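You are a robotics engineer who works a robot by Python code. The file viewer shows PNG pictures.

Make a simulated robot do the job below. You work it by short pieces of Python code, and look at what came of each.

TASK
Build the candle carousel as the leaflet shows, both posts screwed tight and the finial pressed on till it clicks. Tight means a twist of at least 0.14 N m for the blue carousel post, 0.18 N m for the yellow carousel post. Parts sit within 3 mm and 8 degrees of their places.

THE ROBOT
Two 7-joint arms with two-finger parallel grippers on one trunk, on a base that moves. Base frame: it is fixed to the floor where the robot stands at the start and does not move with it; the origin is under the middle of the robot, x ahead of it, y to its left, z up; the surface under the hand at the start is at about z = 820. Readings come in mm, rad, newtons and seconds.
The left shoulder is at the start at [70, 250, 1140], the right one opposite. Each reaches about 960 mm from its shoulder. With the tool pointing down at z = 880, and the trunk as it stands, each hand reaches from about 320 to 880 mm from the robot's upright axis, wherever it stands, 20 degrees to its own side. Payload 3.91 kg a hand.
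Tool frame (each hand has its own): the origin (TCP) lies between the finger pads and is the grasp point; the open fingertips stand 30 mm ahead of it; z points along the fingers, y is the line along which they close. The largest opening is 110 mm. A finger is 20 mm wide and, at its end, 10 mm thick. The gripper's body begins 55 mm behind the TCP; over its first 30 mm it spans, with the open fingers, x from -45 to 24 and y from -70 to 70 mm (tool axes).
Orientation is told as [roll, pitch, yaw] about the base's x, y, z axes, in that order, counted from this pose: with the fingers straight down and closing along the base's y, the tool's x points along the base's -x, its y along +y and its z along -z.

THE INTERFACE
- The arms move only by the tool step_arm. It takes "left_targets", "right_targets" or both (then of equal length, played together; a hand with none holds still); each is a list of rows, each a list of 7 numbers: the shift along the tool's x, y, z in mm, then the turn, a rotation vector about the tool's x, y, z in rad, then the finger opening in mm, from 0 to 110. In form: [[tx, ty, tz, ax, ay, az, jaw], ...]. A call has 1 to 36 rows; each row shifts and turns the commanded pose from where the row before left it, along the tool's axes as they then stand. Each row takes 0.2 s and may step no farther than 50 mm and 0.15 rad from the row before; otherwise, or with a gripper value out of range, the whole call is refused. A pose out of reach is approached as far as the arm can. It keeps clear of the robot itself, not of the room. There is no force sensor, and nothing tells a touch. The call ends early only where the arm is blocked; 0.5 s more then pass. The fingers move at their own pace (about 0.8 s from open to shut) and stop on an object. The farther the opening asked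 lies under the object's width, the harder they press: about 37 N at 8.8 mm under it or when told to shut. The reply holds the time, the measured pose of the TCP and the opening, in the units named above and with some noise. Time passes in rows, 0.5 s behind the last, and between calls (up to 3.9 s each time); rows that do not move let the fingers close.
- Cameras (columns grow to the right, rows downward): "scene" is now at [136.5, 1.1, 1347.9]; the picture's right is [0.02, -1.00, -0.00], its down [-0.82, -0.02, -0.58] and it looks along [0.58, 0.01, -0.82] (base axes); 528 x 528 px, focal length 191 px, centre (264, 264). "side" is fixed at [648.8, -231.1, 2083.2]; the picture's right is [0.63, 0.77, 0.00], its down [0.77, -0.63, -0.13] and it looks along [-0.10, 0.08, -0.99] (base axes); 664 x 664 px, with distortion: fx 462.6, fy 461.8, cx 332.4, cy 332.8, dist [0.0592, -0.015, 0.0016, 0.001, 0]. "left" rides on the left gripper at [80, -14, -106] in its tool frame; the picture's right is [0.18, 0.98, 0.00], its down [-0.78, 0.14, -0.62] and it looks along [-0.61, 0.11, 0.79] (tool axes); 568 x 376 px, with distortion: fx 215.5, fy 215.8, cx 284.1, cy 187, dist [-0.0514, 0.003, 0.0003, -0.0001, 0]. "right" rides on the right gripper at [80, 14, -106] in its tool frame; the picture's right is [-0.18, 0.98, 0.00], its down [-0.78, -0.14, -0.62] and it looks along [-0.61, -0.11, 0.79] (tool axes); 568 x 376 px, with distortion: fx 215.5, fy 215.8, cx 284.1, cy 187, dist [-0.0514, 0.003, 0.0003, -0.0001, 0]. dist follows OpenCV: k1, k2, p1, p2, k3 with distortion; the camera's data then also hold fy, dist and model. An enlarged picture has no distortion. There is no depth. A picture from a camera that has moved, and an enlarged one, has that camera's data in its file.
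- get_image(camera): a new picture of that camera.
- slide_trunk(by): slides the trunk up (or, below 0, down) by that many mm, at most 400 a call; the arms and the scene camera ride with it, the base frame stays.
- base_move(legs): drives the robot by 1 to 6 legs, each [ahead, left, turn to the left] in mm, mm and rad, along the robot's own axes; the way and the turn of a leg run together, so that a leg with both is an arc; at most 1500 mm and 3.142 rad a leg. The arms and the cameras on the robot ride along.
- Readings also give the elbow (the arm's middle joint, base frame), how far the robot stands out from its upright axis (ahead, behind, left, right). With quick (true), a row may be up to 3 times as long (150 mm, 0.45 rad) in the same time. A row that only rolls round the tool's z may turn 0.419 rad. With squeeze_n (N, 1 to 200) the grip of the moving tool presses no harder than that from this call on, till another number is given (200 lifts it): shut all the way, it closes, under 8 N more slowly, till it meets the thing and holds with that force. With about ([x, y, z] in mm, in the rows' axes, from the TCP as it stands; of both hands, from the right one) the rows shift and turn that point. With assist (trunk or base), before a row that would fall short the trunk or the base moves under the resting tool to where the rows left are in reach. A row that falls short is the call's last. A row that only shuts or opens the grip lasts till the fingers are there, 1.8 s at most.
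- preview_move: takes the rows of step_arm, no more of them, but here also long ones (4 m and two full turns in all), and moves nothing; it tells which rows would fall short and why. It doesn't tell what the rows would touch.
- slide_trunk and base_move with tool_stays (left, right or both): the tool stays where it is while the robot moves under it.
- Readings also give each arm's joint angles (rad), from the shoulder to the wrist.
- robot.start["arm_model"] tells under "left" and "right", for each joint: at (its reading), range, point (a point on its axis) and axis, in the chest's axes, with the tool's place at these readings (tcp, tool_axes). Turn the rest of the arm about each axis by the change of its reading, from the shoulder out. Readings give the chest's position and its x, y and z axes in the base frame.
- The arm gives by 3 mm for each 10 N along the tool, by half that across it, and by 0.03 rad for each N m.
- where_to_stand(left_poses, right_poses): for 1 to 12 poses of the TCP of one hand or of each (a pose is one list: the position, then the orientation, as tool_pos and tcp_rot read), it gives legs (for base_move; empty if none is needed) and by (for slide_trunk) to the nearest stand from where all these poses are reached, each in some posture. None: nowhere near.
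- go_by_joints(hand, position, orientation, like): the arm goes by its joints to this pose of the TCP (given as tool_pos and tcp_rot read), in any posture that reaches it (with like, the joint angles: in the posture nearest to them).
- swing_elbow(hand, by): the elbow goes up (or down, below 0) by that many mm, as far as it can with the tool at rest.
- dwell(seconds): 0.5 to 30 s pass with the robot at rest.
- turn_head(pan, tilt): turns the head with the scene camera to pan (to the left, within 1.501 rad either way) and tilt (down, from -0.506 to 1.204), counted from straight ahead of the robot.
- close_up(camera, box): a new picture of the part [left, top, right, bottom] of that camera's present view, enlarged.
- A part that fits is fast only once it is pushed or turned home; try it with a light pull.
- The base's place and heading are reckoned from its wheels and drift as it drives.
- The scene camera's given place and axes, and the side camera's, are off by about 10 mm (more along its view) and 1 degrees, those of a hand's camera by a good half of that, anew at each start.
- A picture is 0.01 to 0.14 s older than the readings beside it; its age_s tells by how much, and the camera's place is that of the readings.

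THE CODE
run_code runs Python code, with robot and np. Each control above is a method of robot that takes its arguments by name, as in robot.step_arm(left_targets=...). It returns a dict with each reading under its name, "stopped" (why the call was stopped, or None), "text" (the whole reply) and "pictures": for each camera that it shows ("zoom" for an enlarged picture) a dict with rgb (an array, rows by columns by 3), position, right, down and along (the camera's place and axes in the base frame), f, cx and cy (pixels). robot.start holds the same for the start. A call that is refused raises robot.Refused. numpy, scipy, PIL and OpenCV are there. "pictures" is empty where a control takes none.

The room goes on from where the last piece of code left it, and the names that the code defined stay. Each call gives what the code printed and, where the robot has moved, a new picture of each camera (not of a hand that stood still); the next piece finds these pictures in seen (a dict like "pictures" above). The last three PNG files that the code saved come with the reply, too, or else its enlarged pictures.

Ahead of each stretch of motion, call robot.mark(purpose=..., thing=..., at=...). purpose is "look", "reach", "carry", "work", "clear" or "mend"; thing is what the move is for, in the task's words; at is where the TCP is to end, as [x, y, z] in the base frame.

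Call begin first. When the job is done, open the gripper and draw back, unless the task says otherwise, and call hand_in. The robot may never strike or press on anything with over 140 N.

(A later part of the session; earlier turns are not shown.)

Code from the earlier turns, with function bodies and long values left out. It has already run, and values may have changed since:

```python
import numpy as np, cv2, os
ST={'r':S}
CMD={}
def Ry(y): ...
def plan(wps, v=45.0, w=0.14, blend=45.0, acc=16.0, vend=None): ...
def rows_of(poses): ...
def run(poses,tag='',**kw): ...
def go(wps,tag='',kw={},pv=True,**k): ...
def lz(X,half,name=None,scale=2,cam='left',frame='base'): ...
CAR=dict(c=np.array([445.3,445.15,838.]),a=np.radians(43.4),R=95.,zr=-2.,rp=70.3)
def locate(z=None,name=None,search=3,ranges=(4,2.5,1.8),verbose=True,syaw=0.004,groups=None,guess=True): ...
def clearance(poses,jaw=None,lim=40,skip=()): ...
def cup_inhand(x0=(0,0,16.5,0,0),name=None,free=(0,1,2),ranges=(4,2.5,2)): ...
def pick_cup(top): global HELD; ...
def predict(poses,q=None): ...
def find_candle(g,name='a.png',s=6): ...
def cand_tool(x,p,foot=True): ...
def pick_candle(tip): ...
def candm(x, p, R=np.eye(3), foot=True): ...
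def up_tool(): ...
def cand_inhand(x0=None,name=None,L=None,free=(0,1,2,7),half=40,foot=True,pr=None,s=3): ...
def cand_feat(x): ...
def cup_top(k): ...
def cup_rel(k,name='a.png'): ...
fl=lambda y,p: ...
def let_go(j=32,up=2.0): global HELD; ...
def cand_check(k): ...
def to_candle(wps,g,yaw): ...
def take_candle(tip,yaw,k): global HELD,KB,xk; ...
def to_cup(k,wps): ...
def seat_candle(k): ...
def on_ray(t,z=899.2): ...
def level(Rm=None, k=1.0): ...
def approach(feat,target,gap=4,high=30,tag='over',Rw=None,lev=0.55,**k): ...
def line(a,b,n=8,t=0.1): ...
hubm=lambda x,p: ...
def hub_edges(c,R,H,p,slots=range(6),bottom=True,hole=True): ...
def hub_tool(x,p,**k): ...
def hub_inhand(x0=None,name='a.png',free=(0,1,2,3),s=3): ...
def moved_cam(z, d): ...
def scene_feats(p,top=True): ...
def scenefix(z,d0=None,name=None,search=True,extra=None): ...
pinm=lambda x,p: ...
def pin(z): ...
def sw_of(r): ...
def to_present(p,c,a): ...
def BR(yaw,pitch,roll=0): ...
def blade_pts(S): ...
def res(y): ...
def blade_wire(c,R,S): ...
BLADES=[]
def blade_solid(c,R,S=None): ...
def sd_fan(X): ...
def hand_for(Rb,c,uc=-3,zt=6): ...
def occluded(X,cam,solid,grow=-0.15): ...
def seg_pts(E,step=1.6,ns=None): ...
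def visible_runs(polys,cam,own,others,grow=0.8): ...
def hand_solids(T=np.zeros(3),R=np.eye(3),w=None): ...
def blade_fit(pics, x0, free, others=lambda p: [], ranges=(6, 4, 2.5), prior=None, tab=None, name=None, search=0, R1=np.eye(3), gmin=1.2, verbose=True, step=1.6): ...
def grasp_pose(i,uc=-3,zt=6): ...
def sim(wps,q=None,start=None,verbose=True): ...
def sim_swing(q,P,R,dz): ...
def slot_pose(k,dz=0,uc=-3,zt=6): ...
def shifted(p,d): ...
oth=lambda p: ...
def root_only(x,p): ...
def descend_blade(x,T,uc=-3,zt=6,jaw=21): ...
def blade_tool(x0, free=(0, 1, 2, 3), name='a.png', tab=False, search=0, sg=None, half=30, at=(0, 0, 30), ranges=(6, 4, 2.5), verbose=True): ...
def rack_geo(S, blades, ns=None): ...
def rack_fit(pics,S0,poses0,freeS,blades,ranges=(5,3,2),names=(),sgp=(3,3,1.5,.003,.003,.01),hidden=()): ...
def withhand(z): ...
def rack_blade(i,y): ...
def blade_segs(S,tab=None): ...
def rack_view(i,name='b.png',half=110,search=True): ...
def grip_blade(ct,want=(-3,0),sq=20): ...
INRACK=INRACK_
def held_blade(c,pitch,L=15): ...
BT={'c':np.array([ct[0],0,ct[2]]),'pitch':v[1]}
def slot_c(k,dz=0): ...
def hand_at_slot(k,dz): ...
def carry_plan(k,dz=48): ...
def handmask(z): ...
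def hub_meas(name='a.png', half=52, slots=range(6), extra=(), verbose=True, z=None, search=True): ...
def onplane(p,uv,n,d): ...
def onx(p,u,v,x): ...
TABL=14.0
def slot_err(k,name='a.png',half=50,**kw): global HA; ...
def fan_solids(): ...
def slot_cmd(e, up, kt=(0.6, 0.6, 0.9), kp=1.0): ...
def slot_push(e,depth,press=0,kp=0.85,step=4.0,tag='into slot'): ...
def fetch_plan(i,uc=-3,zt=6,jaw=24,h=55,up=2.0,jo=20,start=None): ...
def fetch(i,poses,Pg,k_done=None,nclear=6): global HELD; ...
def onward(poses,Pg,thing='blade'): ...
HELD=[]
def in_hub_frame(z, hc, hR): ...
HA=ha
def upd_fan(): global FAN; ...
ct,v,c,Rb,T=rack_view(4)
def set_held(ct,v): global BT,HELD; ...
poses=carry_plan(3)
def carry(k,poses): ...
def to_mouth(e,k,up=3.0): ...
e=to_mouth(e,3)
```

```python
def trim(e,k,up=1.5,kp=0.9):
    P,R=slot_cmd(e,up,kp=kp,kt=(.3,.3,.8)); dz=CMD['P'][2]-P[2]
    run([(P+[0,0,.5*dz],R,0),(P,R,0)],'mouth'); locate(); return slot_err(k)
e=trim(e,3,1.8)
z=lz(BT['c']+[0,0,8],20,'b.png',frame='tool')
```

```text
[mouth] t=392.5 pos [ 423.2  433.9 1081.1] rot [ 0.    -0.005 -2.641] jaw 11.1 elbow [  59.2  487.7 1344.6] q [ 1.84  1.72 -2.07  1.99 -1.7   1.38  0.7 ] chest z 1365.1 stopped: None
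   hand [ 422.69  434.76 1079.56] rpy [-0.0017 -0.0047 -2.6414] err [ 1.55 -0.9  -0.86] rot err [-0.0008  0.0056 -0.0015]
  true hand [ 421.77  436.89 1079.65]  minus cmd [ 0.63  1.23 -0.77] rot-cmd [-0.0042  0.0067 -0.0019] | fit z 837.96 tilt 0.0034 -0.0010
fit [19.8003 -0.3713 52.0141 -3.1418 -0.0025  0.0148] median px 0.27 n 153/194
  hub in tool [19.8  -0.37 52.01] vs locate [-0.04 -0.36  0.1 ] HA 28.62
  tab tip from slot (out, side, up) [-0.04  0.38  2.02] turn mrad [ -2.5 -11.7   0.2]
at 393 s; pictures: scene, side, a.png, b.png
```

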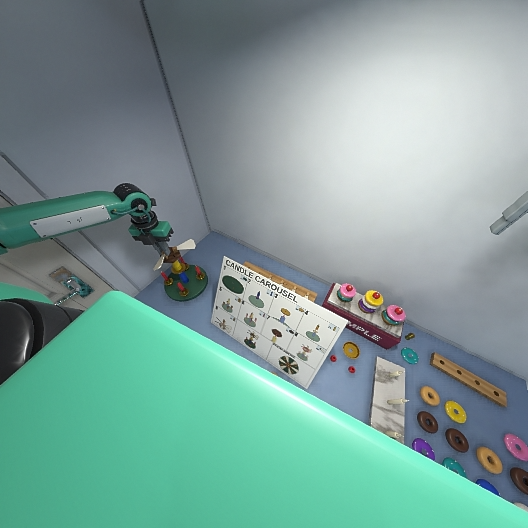

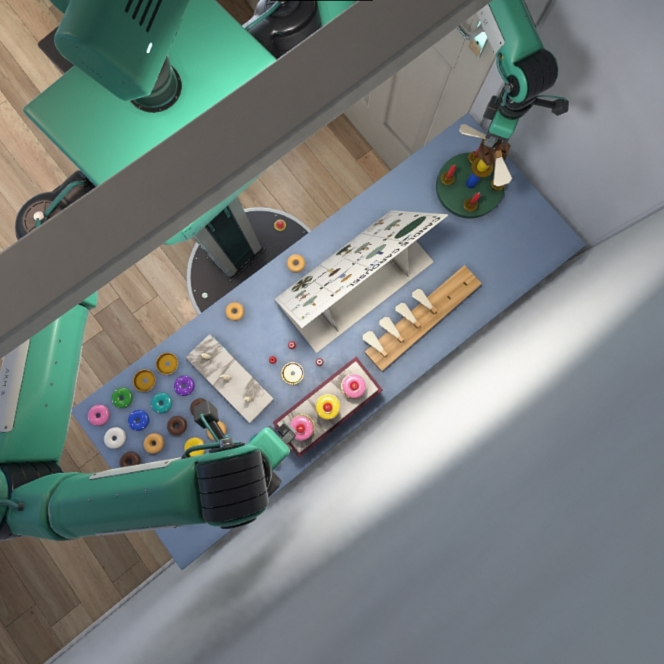

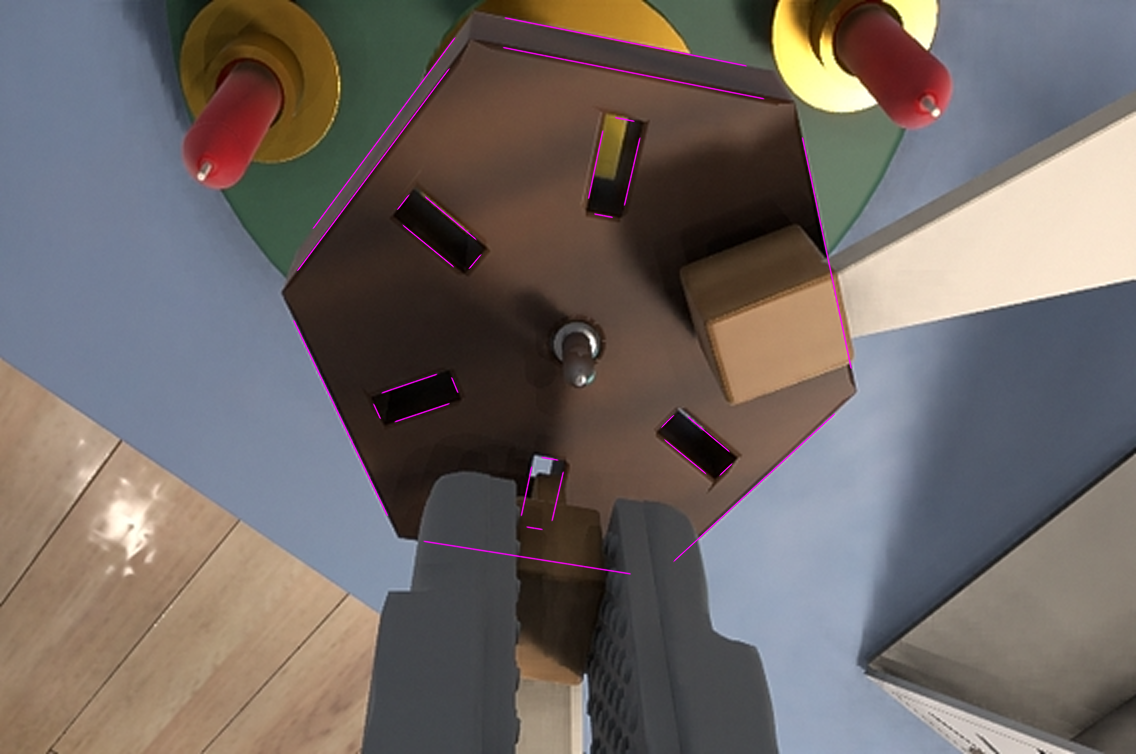

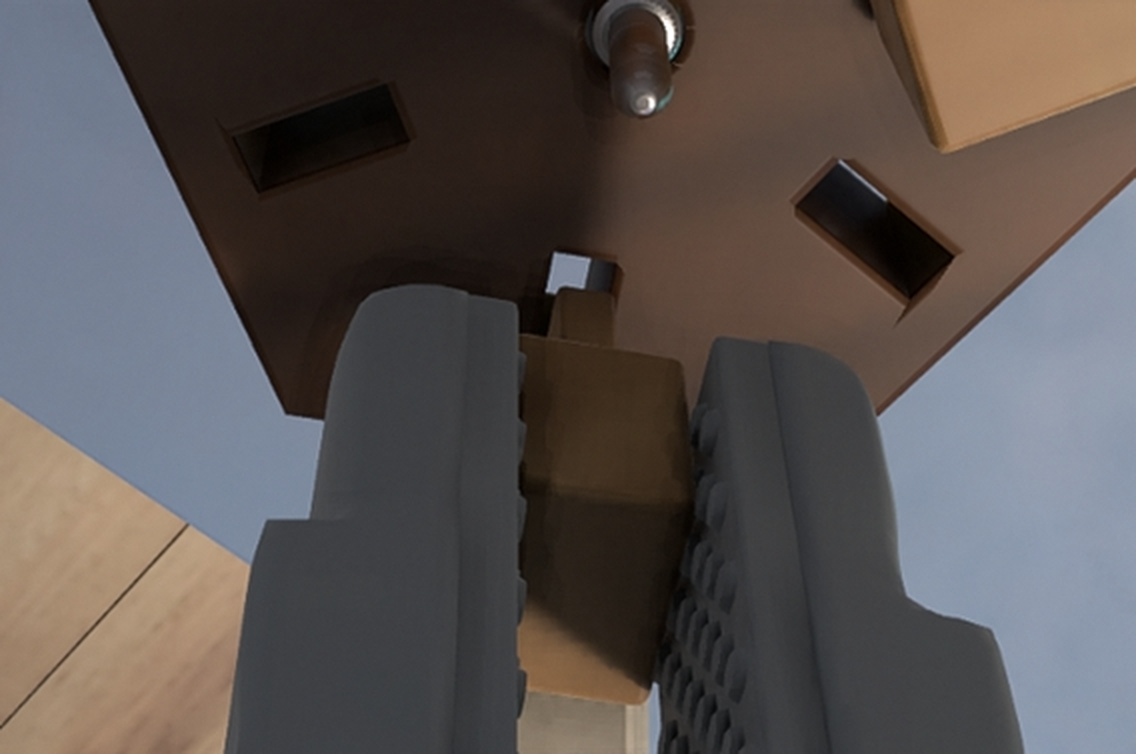

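```python
robot.mark(purpose='work',thing='blade',at=[float(a) for a in CMD['P']+[0,0,-16]])
e['v'][1]*=0.3
slot_push(e,TABL,1.2)
locate(); e=slot_err(3)
zs2=lz(ST['Th']+[0,0,-45],45,'c.png',cam='scene')
```

```text
[into slot] t=394.0 pos [ 422.7  434.  1063.9] rot [-0.002 -0.003 -2.643] jaw 11.1 elbow [  68.1  488.4 1347.4] q [ 1.81  1.7  -2.09  1.97 -1.71  1.33  0.71] chest z 1365.2 stopped: None
   hand [ 421.03  434.58 1065.83] rpy [-0.0007 -0.003  -2.6448] err [ 0.13 -1.36  2.63] rot err [-0.0006  0.005  -0.0047]
  true hand [ 420.32  436.64 1063.6 ]  minus cmd [-0.57  0.7   0.39] rot-cmd [-0.0021  0.0043 -0.0029] | fit z 840.23 tilt 0.0015 0.0007
fit [20.0901  0.0583 36.128  -3.1389 -0.0006  0.0061] median px 0.25 n 147/194
  hub in tool [20.09  0.06 36.13] vs locate [-0.88 -0.4   0.19] HA 28.72
  tab tip from slot (out, side, up) [  0.36  -0.13 -14.07] turn mrad [-0.6 -3.  -2.7]
at 394 s; pictures: scene, left, side, a.png, c.png
```

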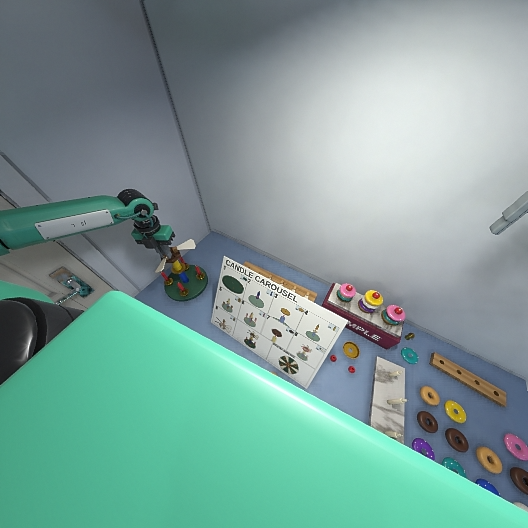

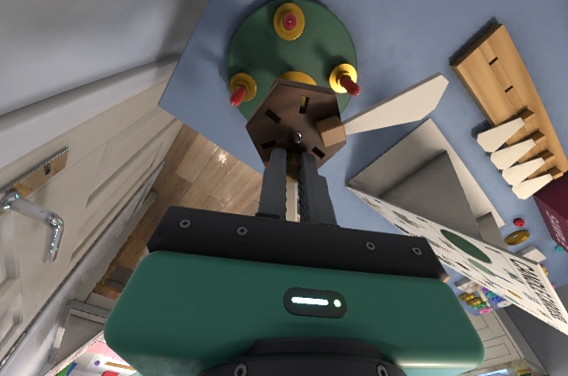

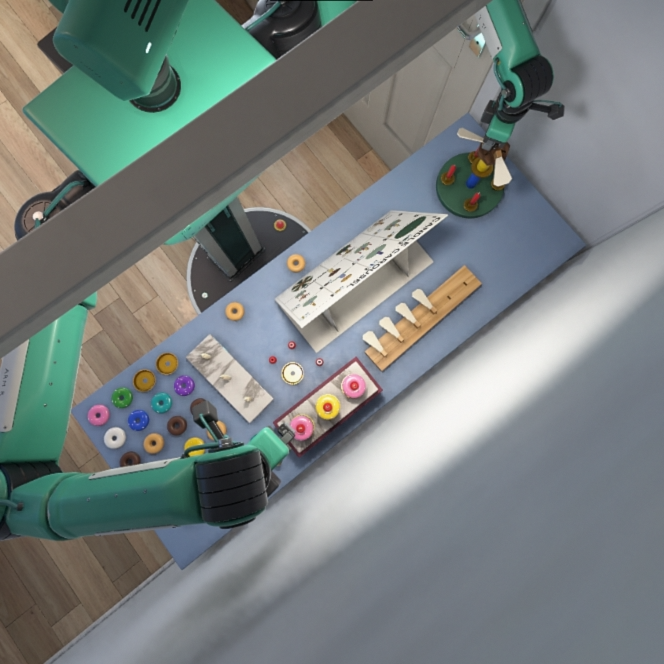

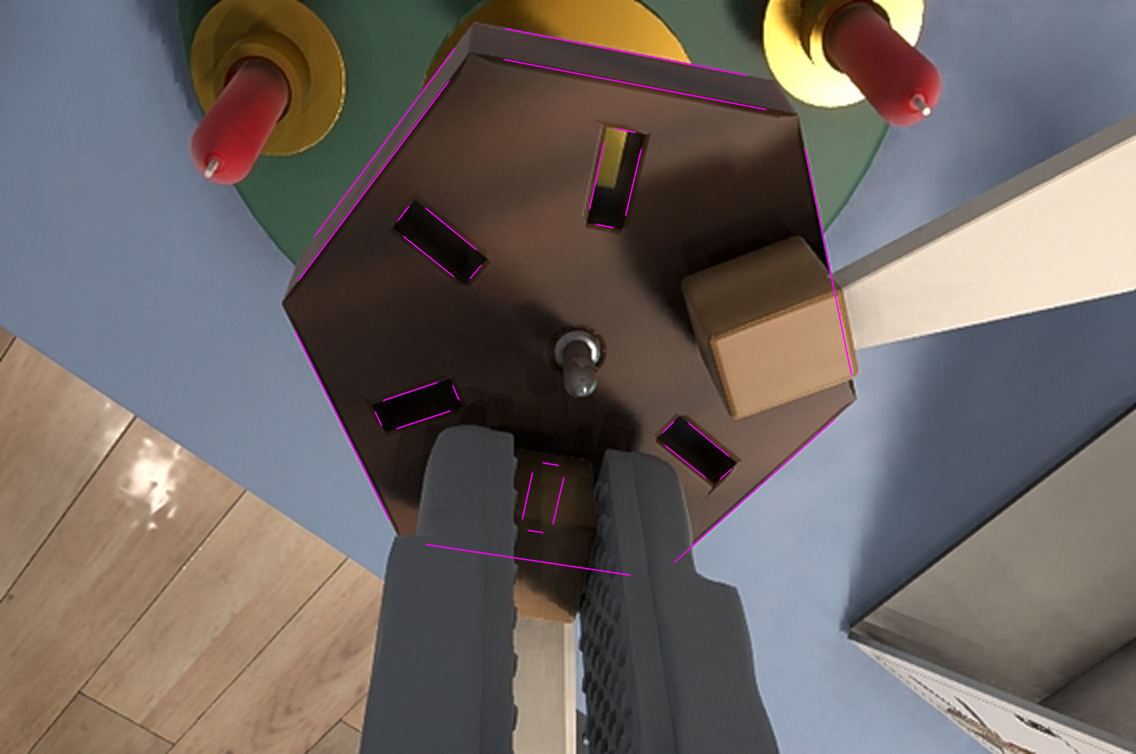

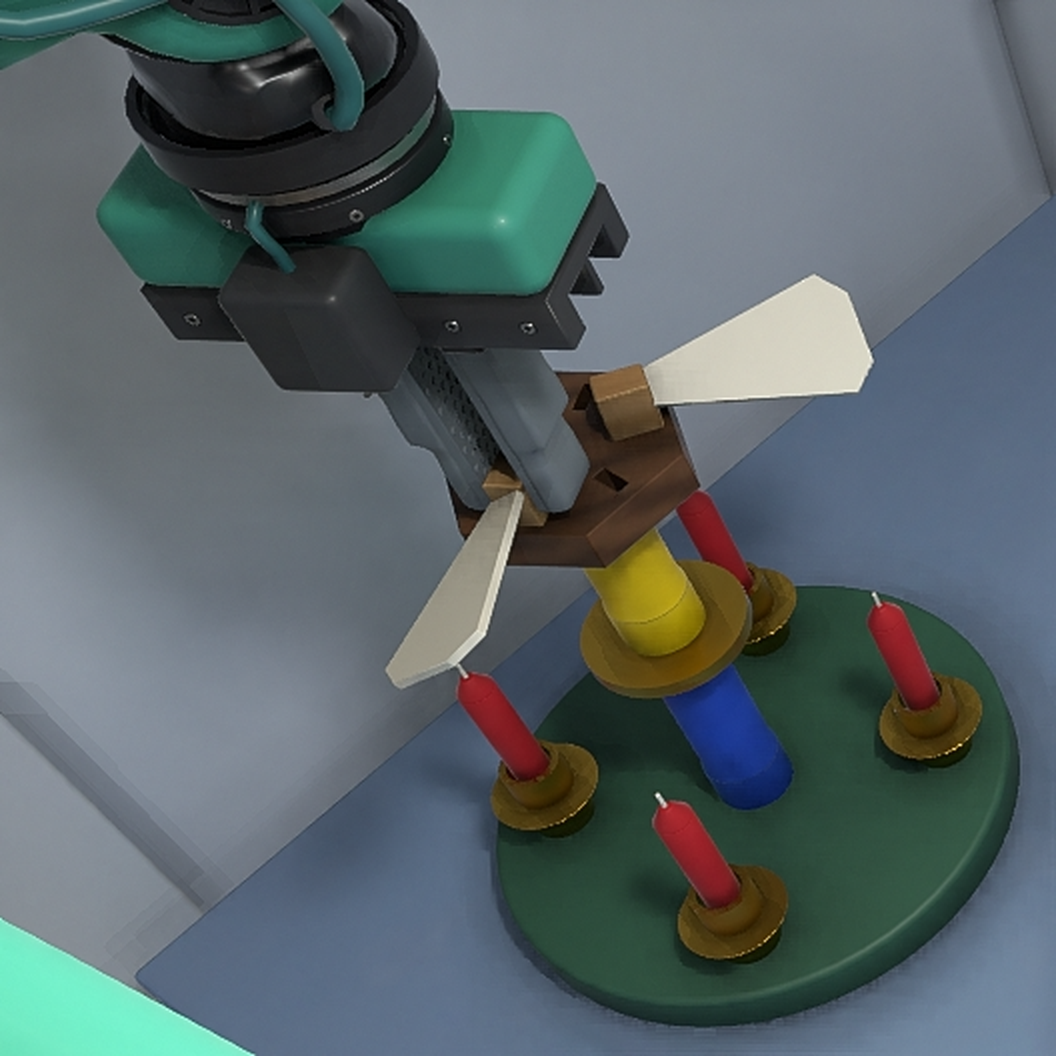

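```python
def to_grasp(i,q=None,zt=6):
    poses,Pg=fetch_plan(i,zt=zt); R=poses[-1][1]
    poses+=[(poses[-1][0]+(Pg-poses[-1][0])*t,R,21) for t in(.33,.67,1)]
    return predict(poses,q)
for i in (3,2,1,0): print(i,end=' '); to_grasp(i,zt=6 if i==3 else 13)
q=np.array(ST['r']['left_joint angles'])
for dz in (30,60):
    qs=sim_swing(q,CMD['P'],CMD['R'],dz)
    for i in (3,2,1,0): print(i,end=' '); to_grasp(i,qs,zt=6 if i==3 else 13)
print([ (j['range']) for j in robot.start['arm_model']['left']['joints']] if 'joints' in robot.start['arm_model']['left'] else robot.start['arm_model']['left'].keys())
print(ST['r']['text'])
```

```text
3 predict: end q [ 1.36  0.63 -2.08  1.54 -1.87  0.88  1.02] err 0.0 elbow [ 433.06  344.78 1285.86] arm centreline to {'leaflet': 72, 'wallL': 130, 'wallB': 143, 'post': 215, 'sample': 246, 'fan': 206} q7 range 0.7 1.04
2 predict: end q [ 1.37  0.53 -2.08  1.55 -1.89  0.92  1.13] err 0.0 elbow [ 457.64  310.98 1284.44] arm centreline to {'leaflet': 81, 'wallL': 130, 'wallB': 143, 'post': 215, 'sample': 187, 'fan': 211} q7 range 0.7 1.15
1 predict: end q [ 1.36  0.41 -2.08  1.52 -1.88  0.94  1.22] err 0.0 elbow [ 480.68  268.59 1279.25] arm centreline to {'leaflet': 87, 'wallL': 130, 'wallB': 142, 'post': 215, 'sample': 128, 'fan': 211} q7 range 0.7 1.25
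0 predict: end q [ 1.36  0.28 -2.08  1.46 -1.86  0.96  1.29] err 0.0 elbow [ 499.26  221.03 1274.45] arm centreline to {'leaflet': 92, 'wallL': 130, 'wallB': 141, 'post': 215, 'sample': 71, 'fan': 211} q7 range 0.7 1.33
swung [ 1.07  1.68 -1.42  1.96 -1.66  1.23  0.72] [  76.33  491.88 1378.87]
3 predict: end q [ 0.95  0.7  -1.46  1.54 -2.13  1.2   0.85] err 0.0 elbow [ 369.04  358.84 1181.6 ] arm centreline to {'leaflet': 24, 'wallL': 130, 'wallB': 143, 'post': 174, 'sample': 246, 'fan': 160} q7 range 0.71 0.9
2 predict: end q [ 0.97  0.6  -1.49  1.55 -2.15  1.25  0.95] err 0.0 elbow [ 393.94  328.59 1174.9 ] arm centreline to {'leaflet': 30, 'wallL': 130, 'wallB': 143, 'post': 182, 'sample': 187, 'fan': 171} q7 range 0.71 1.01
1 predict: end q [ 0.99  0.48 -1.52  1.52 -2.17  1.28  1.04] err 0.0 elbow [ 418.72  290.   1167.6 ] arm centreline to {'leaflet': 32, 'wallL': 130, 'wallB': 142, 'post': 200, 'sample': 128, 'fan': 183} q7 range 0.71 1.12
0 predict: end q [ 1.01  0.36 -1.55  1.46 -2.18  1.3   1.12] err 0.0 elbow [ 441.23  245.71 1163.13] arm centreline to {'leaflet': 35, 'wallL': 130, 'wallB': 141, 'post': 215, 'sample': 71, 'fan': 201} q7 range 0.71 1.21
swung [ 0.45  1.71 -0.87  1.96 -1.61  1.14  0.73] [  88.47  491.25 1408.35]
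3 predict: end q [ 0.64  0.61 -0.98  1.54 -2.35  1.42  0.67] err 0.0 elbow [ 322.16  327.59 1101.83] arm centreline to {'leaflet': -1, 'wallL': 130, 'wallB': 143, 'post': 167, 'sample': 246, 'fan': 143} q7 range 0.67 0.78
2 predict: end q [ 0.68  0.52 -1.04  1.55 -2.38  1.46  0.77] err 0.0 elbow [ 345.18  299.17 1096.15] arm centreline to {'leaflet': -4, 'wallL': 130, 'wallB': 143, 'post': 169, 'sample': 187, 'fan': 147} q7 range 0.71 0.89
1 predict: end q [ 0.72  0.42 -1.11  1.52 -2.41  1.48  0.86] err 0.0 elbow [ 368.6   263.67 1091.37] arm centreline to {'leaflet': -3, 'wallL': 130, 'wallB': 142, 'post': 179, 'sample': 128, 'fan': 162} q7 range 0.71 1.0
0 predict: end q [ 0.77  0.31 -1.19  1.46 -2.41  1.49  0.95] err 0.0 elbow [ 393.02  224.68 1092.53] arm centreline to {'leaflet': -2, 'wallL': 130, 'wallB': 141, 'post': 180, 'sample': 71, 'fan': 172} q7 range 0.71 1.1
dict_keys(['at', 'range', 'point', 'axis', 'slides', 'tcp', 'tool_axes'])
t: 394.0
left_tool_pos: [422.7, 434.0, 1063.9]
left_tcp_rot: [-0.002, -0.003, -2.643]
left_grip_width: 11.1
left_joint angles: [1.813, 1.703, -2.091, 1.974, -1.712, 1.328, 0.707]
left_elbow: [68.1, 488.4, 1347.4]
right_tool_pos: [649.2, -390.9, 1365.9]
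right_tcp_rot: [0.0, 0.001, 0.087]
right_grip_width: 110.2
right_joint angles: [1.67, 0.878, -1.187, 1.808, -1.388, 2.0, -2.159]
right_elbow: [469.5, -677.4, 1401.9]
left joints allow a turn about the tool's z of: [3.665, -2.269]
trunk travel left (down, up): [-801.0, 139.0]
robot x, y, heading: [88.3, -155.7, 0.088]
stands out: [599.0, 290.0, 717.0, 628.0]
chest position: [86.8, -160.0, 1365.2]
chest axes: [[0.9961, 0.0879, -0.0023], [-0.0879, 0.9961, -0.0002], [0.0023, 0.0005, 1.0]]
head pan, tilt: [0.449, 0.899]
at 394 s; pictures: none, as the robot has not moved
```

```python
def leave_and_fetch(k,i,**kw):
    global HELD
    poses,Pg=fetch_plan(i,**kw); HELD=[]; BLADES.append(k); upd_fan()
    assert clearance(poses[5:])>8; predict(poses)
    robot.mark(purpose='clear',thing='blade',at=[float(v) for v in poses[3][0]])
    run(poses[:4],'let go')
    onward(poses[4:],Pg)
leave_and_fetch(3,3)
ct,v,c,Rb,T=rack_view(3)
zs2=lz(np.r_[CAR['c'][:2],1000],60,'c.png',cam='scene')
```

```text
clearance (15 rows): fing-fan 10@0; fing-post 17@0; cam-wallB 30@14
predict: end q [ 1.45  0.69 -2.07  1.66 -1.84  0.95  1.04] err 0.0 elbow [ 424.29  362.76 1317.74] arm centreline to {'leaflet': 100, 'wallL': 130, 'wallB': 147, 'post': 215, 'sample': 257, 'fan': 208} q7 range 0.7 1.04
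[let go] t=395.4 pos [ 422.7  434.7 1081.6] rot [ 0.005 -0.001 -2.641] jaw 20.1 elbow [  61.9  487.3 1346.9] q [ 1.82  1.72 -2.05  1.99 -1.7   1.37  0.7 ] chest z 1365.7 stopped: None
   hand [ 420.32  434.93 1081.35] rpy [ 0.0032 -0.0013 -2.6421] err [-0.57 -1.01  0.15] rot err [-0.0032  0.0016 -0.002 ]
[to next] t=399.8 pos [644.5 118.9 930.8] rot [ 0.001  0.109 -3.117] jaw 24.3 elbow [ 424.8  364.3 1322. ] q [ 1.46  0.69 -2.08  1.68 -1.85  0.95  1.05] chest z 1366.7 stopped: None
   hand [641.92 120.71 930.36] rpy [ 0.0011  0.1088 -3.1184] err [0.69 0.32 0.76] rot err [-0.001  -0.0021  0.0002]
  rack [644.78 240.72 839.26] tilt mrad [1.5 1.5] yaw 181.15 | blade in tool [-4.6   0.   90.05] turn mrad [-2.2 -3.6 -3.3]
at 400 s; pictures: scene, left, side, b.png, c.png
```

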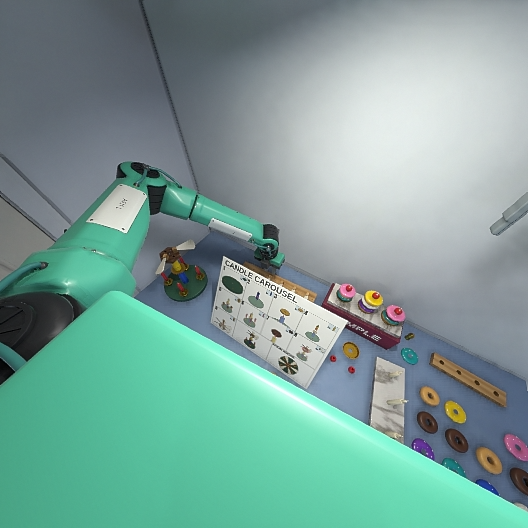

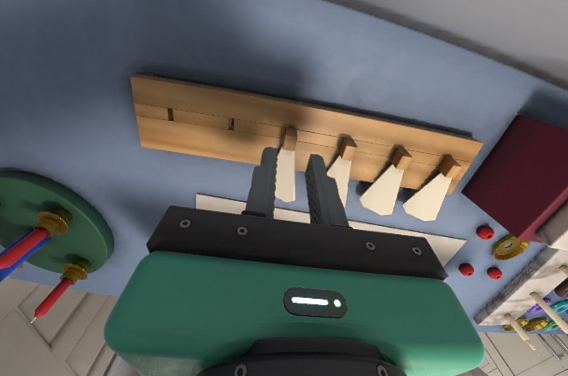

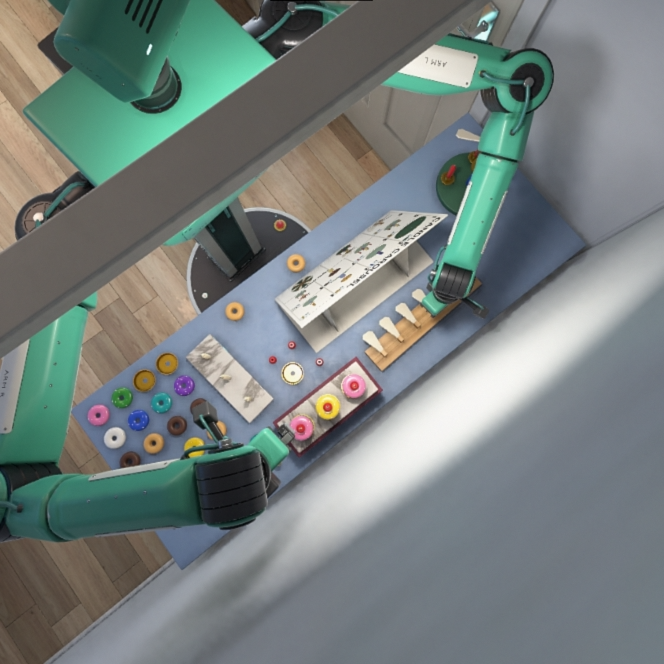

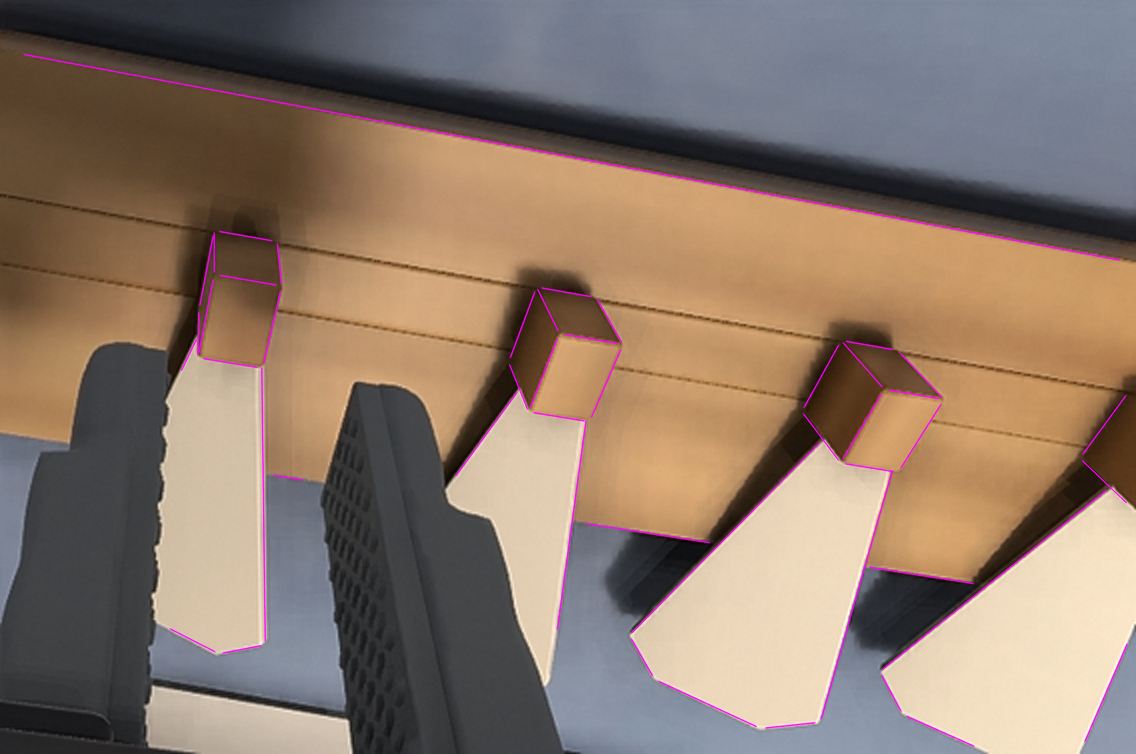

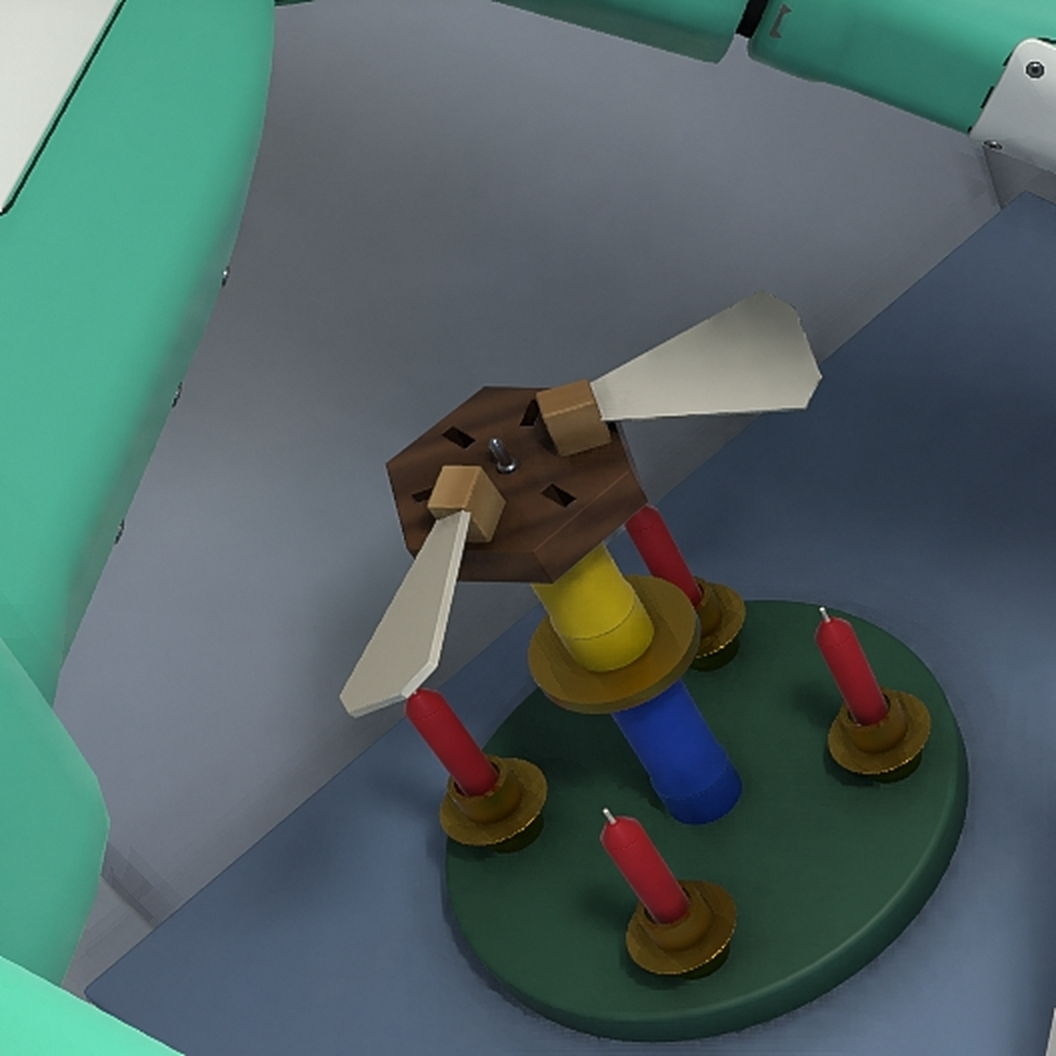

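```python
descend_blade(np.r_[c+[0,0.8,0],np.arctan2(Rb[1,0],Rb[0,0])],T)
ct,v,c,Rb,T=rack_view(3)
```

```text
predict: end q [ 1.37  0.64 -2.1   1.56 -1.88  0.87  1.03] err 0.0 elbow [ 435.64  346.16 1289.45] arm centreline to {'leaflet': 73, 'wallL': 265, 'wallB': 145, 'post': 250, 'sample': 247, 'fan': 207} q7 range 1.03 1.04
[at blade] t=401.3 pos [648.3 119.5 876.2] rot [ 0.001  0.105 -3.118] jaw 21.1 elbow [ 433.3  349.3 1286.2] q [ 1.37  0.65 -2.08  1.57 -1.88  0.89  1.03] chest z 1360.5 stopped: None
   hand [645.8  119.88 876.51] rpy [ 0.0022  0.1052 -3.1198] err [ 0.21 -1.32  0.81] rot err [-0.0022  0.0014  0.0017]
  rack [644.71 239.74 839.42] tilt mrad [-1.3 -1.8] yaw 181.12 | blade in tool [-2.56  0.07 35.59] turn mrad [-0.7  3.1 -2.1]
at 401 s; pictures: scene, left, side, b.png
```

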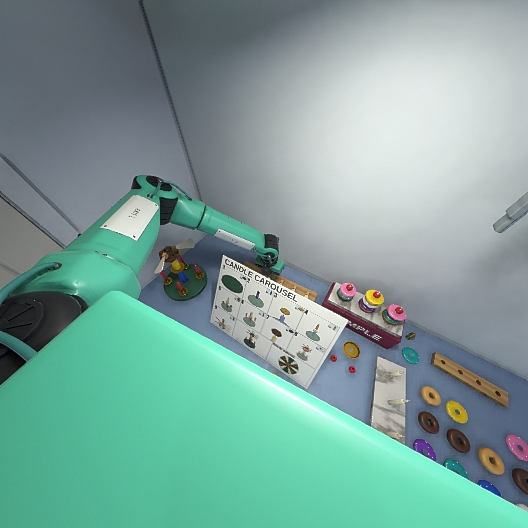

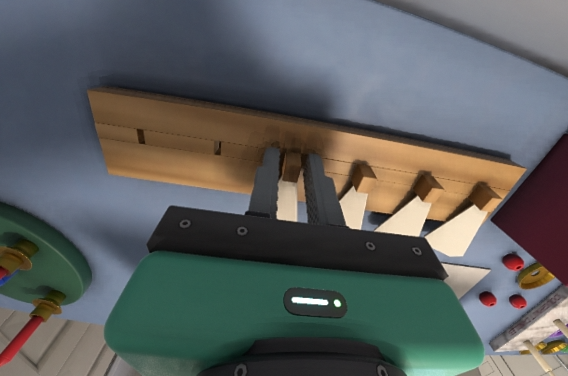

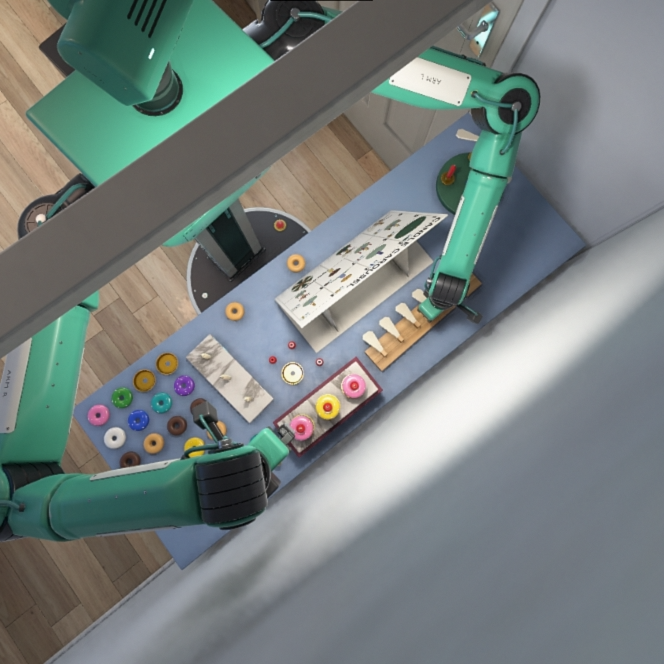

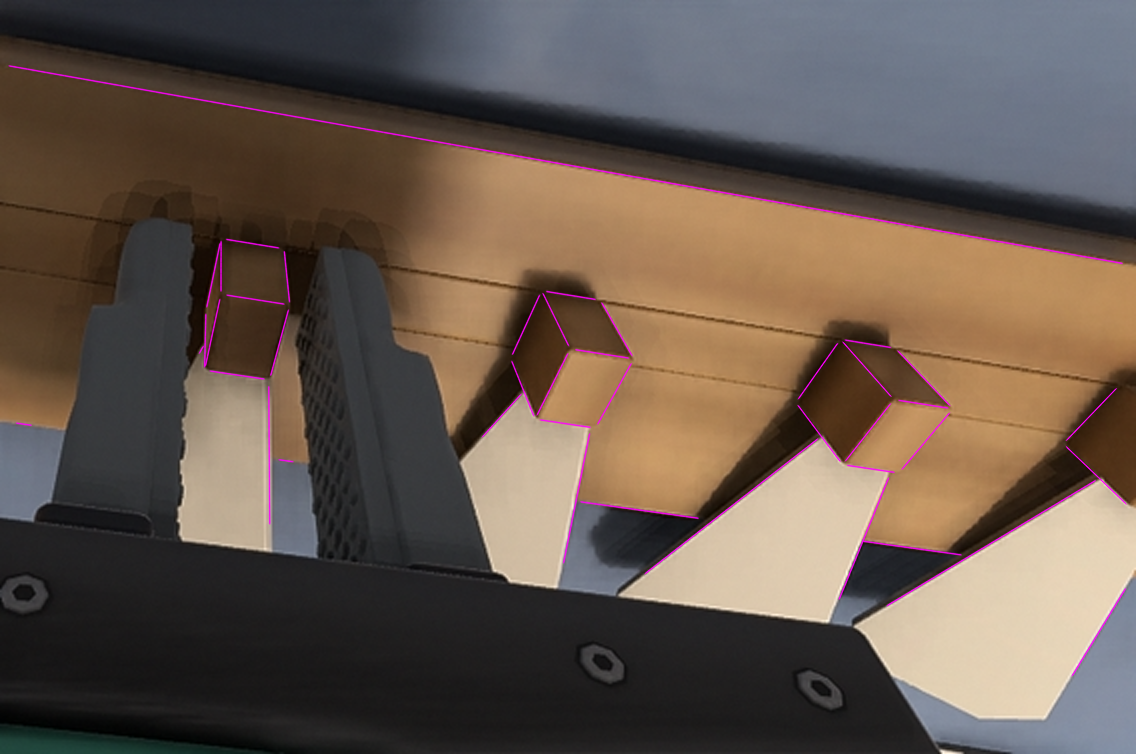

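```python
grip_blade(ct)
ct,v,c,Rb,T=rack_view(3)
set_held(ct,v); INRACK.remove(3)
poses=carry_plan(1); clearance(poses); predict(poses)
```

```text
[grip blade] t=402.6 pos [648.2 119.7 876.4] rot [-0.001  0.104 -3.12 ] jaw 11.4 elbow [ 433.3  349.3 1286.2] q [ 1.37  0.65 -2.08  1.57 -1.89  0.89  1.04] chest z 1360.5 stopped: None
   hand [646.59 120.51 875.73] rpy [-0.0011  0.1058 -3.1181] err [ 0.99 -0.62  0.02] rot err [0.0011 0.0009 0.0037]
  rack [645.51 240.33 838.92] tilt mrad [ 0.2 -3. ] yaw 181.24 | blade in tool [-2.32  0.22 35.51] turn mrad [ 1.1  3.9 -1.9]
clearance (20 rows): held-post 25@19; cam-wallB 26@0; held-fan 28@19; fing-fan 37@19
predict: end q [ 1.91  1.69 -2.03  1.89 -1.65  1.47 -1.48] err 0.0 elbow [  71.76  489.46 1341.77] arm centreline to {'leaflet': 73, 'wallL': 130, 'wallB': 145, 'post': 246, 'sample': 247, 'fan': 205} q7 range -1.48 1.03
at 403 s; pictures: scene, left, side, b.png
```

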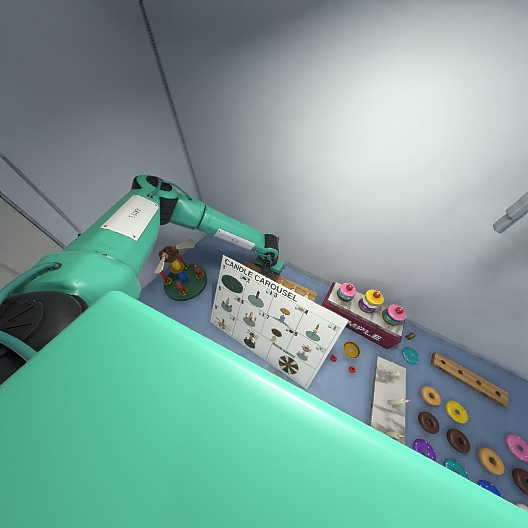

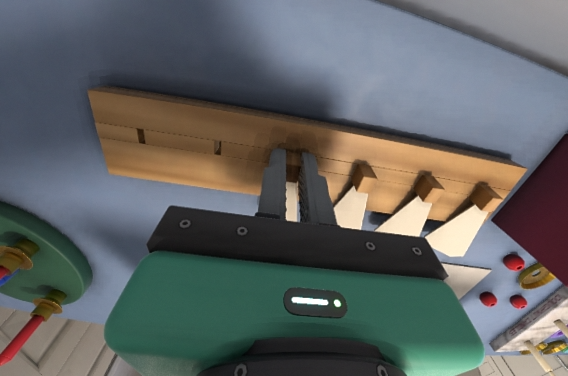

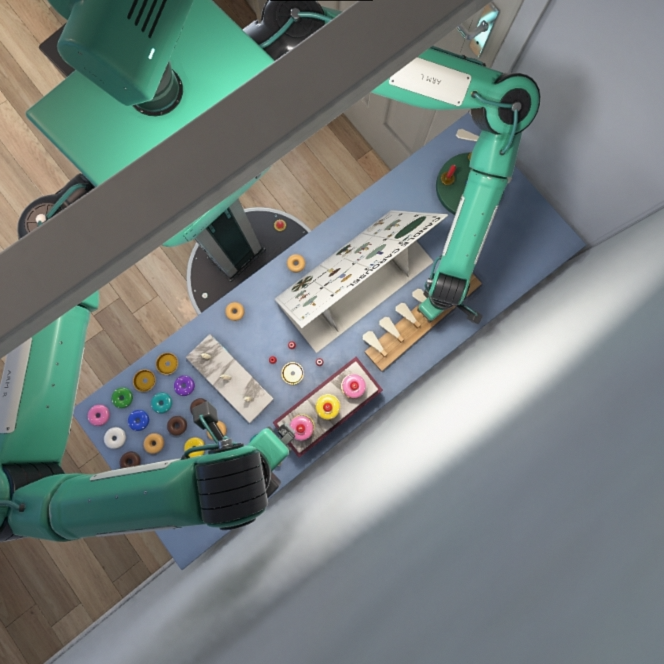

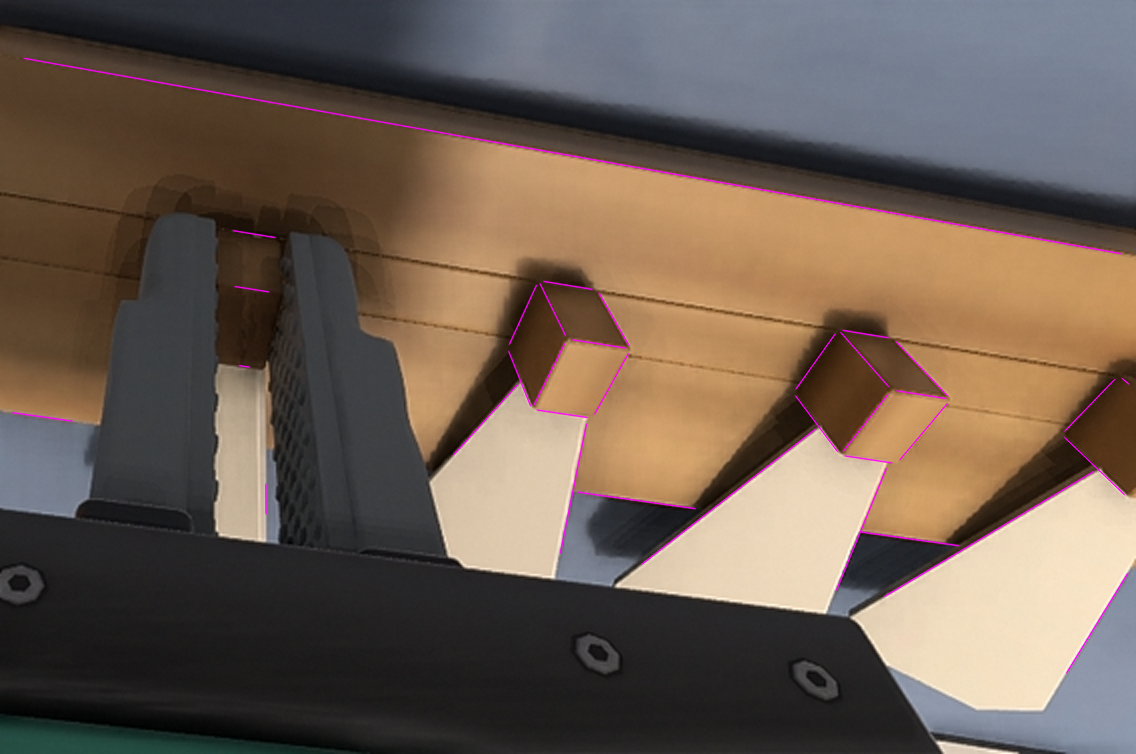

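```python
OFFT=np.array([-0.2,1.5,-0.6])
def carry_plan2(k,gap=6):
    P=CMD['P'].copy(); out=-CMD['R'][:,0]*[1,1,0]; poses=[(P+out*0.04*d+[0,0,d],CMD['R'],0) for d in (3,9,18)]
    sv=dict(CMD); CMD['P']=poses[-1][0]; Ps,Rs=hand_at_slot(k,TABL+gap); Ps=Ps-OFFT; a=np.degrees(HA)+60*k
    f=lambda t:np.radians(181+t*(a-181))
    w=[(P+[-8,0,130],None,None),((625,P[1]+70,1135),f(.25),None),((575,345,1160),f(.7),None),(Ps+[6,-6,58],Rs,None),(Ps+[0,0,18],None,None)]
    poses+=plan(w,acc=20,vend=11,blend=45)+[(Ps+[0,0,d],Rs,0) for d in (9,3.5,0.8,0)]; CMD.update(sv); return poses
poses=carry_plan2(1); clearance(poses); predict(poses)
print(np.round([np.linalg.norm(b[0]-a[0]) for a,b in zip(poses,poses[1:])]))
carry(1,poses)
e=slot_err(1)
z=lz(BT['c']+[0,0,8],20,'b.png',frame='tool')
```

```text
clearance (25 rows): held-fan 6@24; held-post 13@24; fing-fan 14@24; fing-post 15@24; cam-wallB 26@0
predict: end q [ 1.88  1.68 -2.08  1.88 -1.67  1.39 -1.47] err 0.0 elbow [  76.48  490.24 1343.29] arm centreline to {'leaflet': 73, 'wallL': 131, 'wallB': 145, 'post': 233, 'sample': 247, 'fan': 205} q7 range -1.47 1.03
[ 6.  9. 19. 36. 43. 43. 43. 43. 37. 28. 30. 30. 30. 29. 41. 43. 43. 41. 27. 17.  9.  6.  3.  1.]
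[carry] t=408.7 pos [ 441.8  463.2 1085. ] rot [ 0.002 -0.001  1.548] jaw 11.4 elbow [  73.8  489.5 1341.8] q [ 1.82  1.68 -2.01  1.89 -1.66  1.39 -1.46] chest z 1357.4 stopped: None
   hand [ 440.67  464.19 1083.74] rpy [ 0.0014 -0.0015  1.5456] err [ 1.14 -1.14  0.04] rot err [-0.0023  0.0015 -0.0029]
  true hand [ 439.31  466.11 1083.34]  minus cmd [-0.22  0.79 -0.36] rot-cmd [-0.0036  0.001  -0.0037] | fit z 838.38 tilt 0.0012 0.0005
fit [20.0155  0.4434 55.4339 -1.0455  0.002  -0.002 ] median px 0.01 n 126/176
  hub in tool [20.02  0.44 55.43] vs locate [ 0.07  0.57 -0.3 ] HA 28.61
  tab tip from slot (out, side, up) [-0.81 -0.49  5.88] turn mrad [ 2.   5.8 -1.7]
at 409 s; pictures: scene, left, side, a.png, b.png
```

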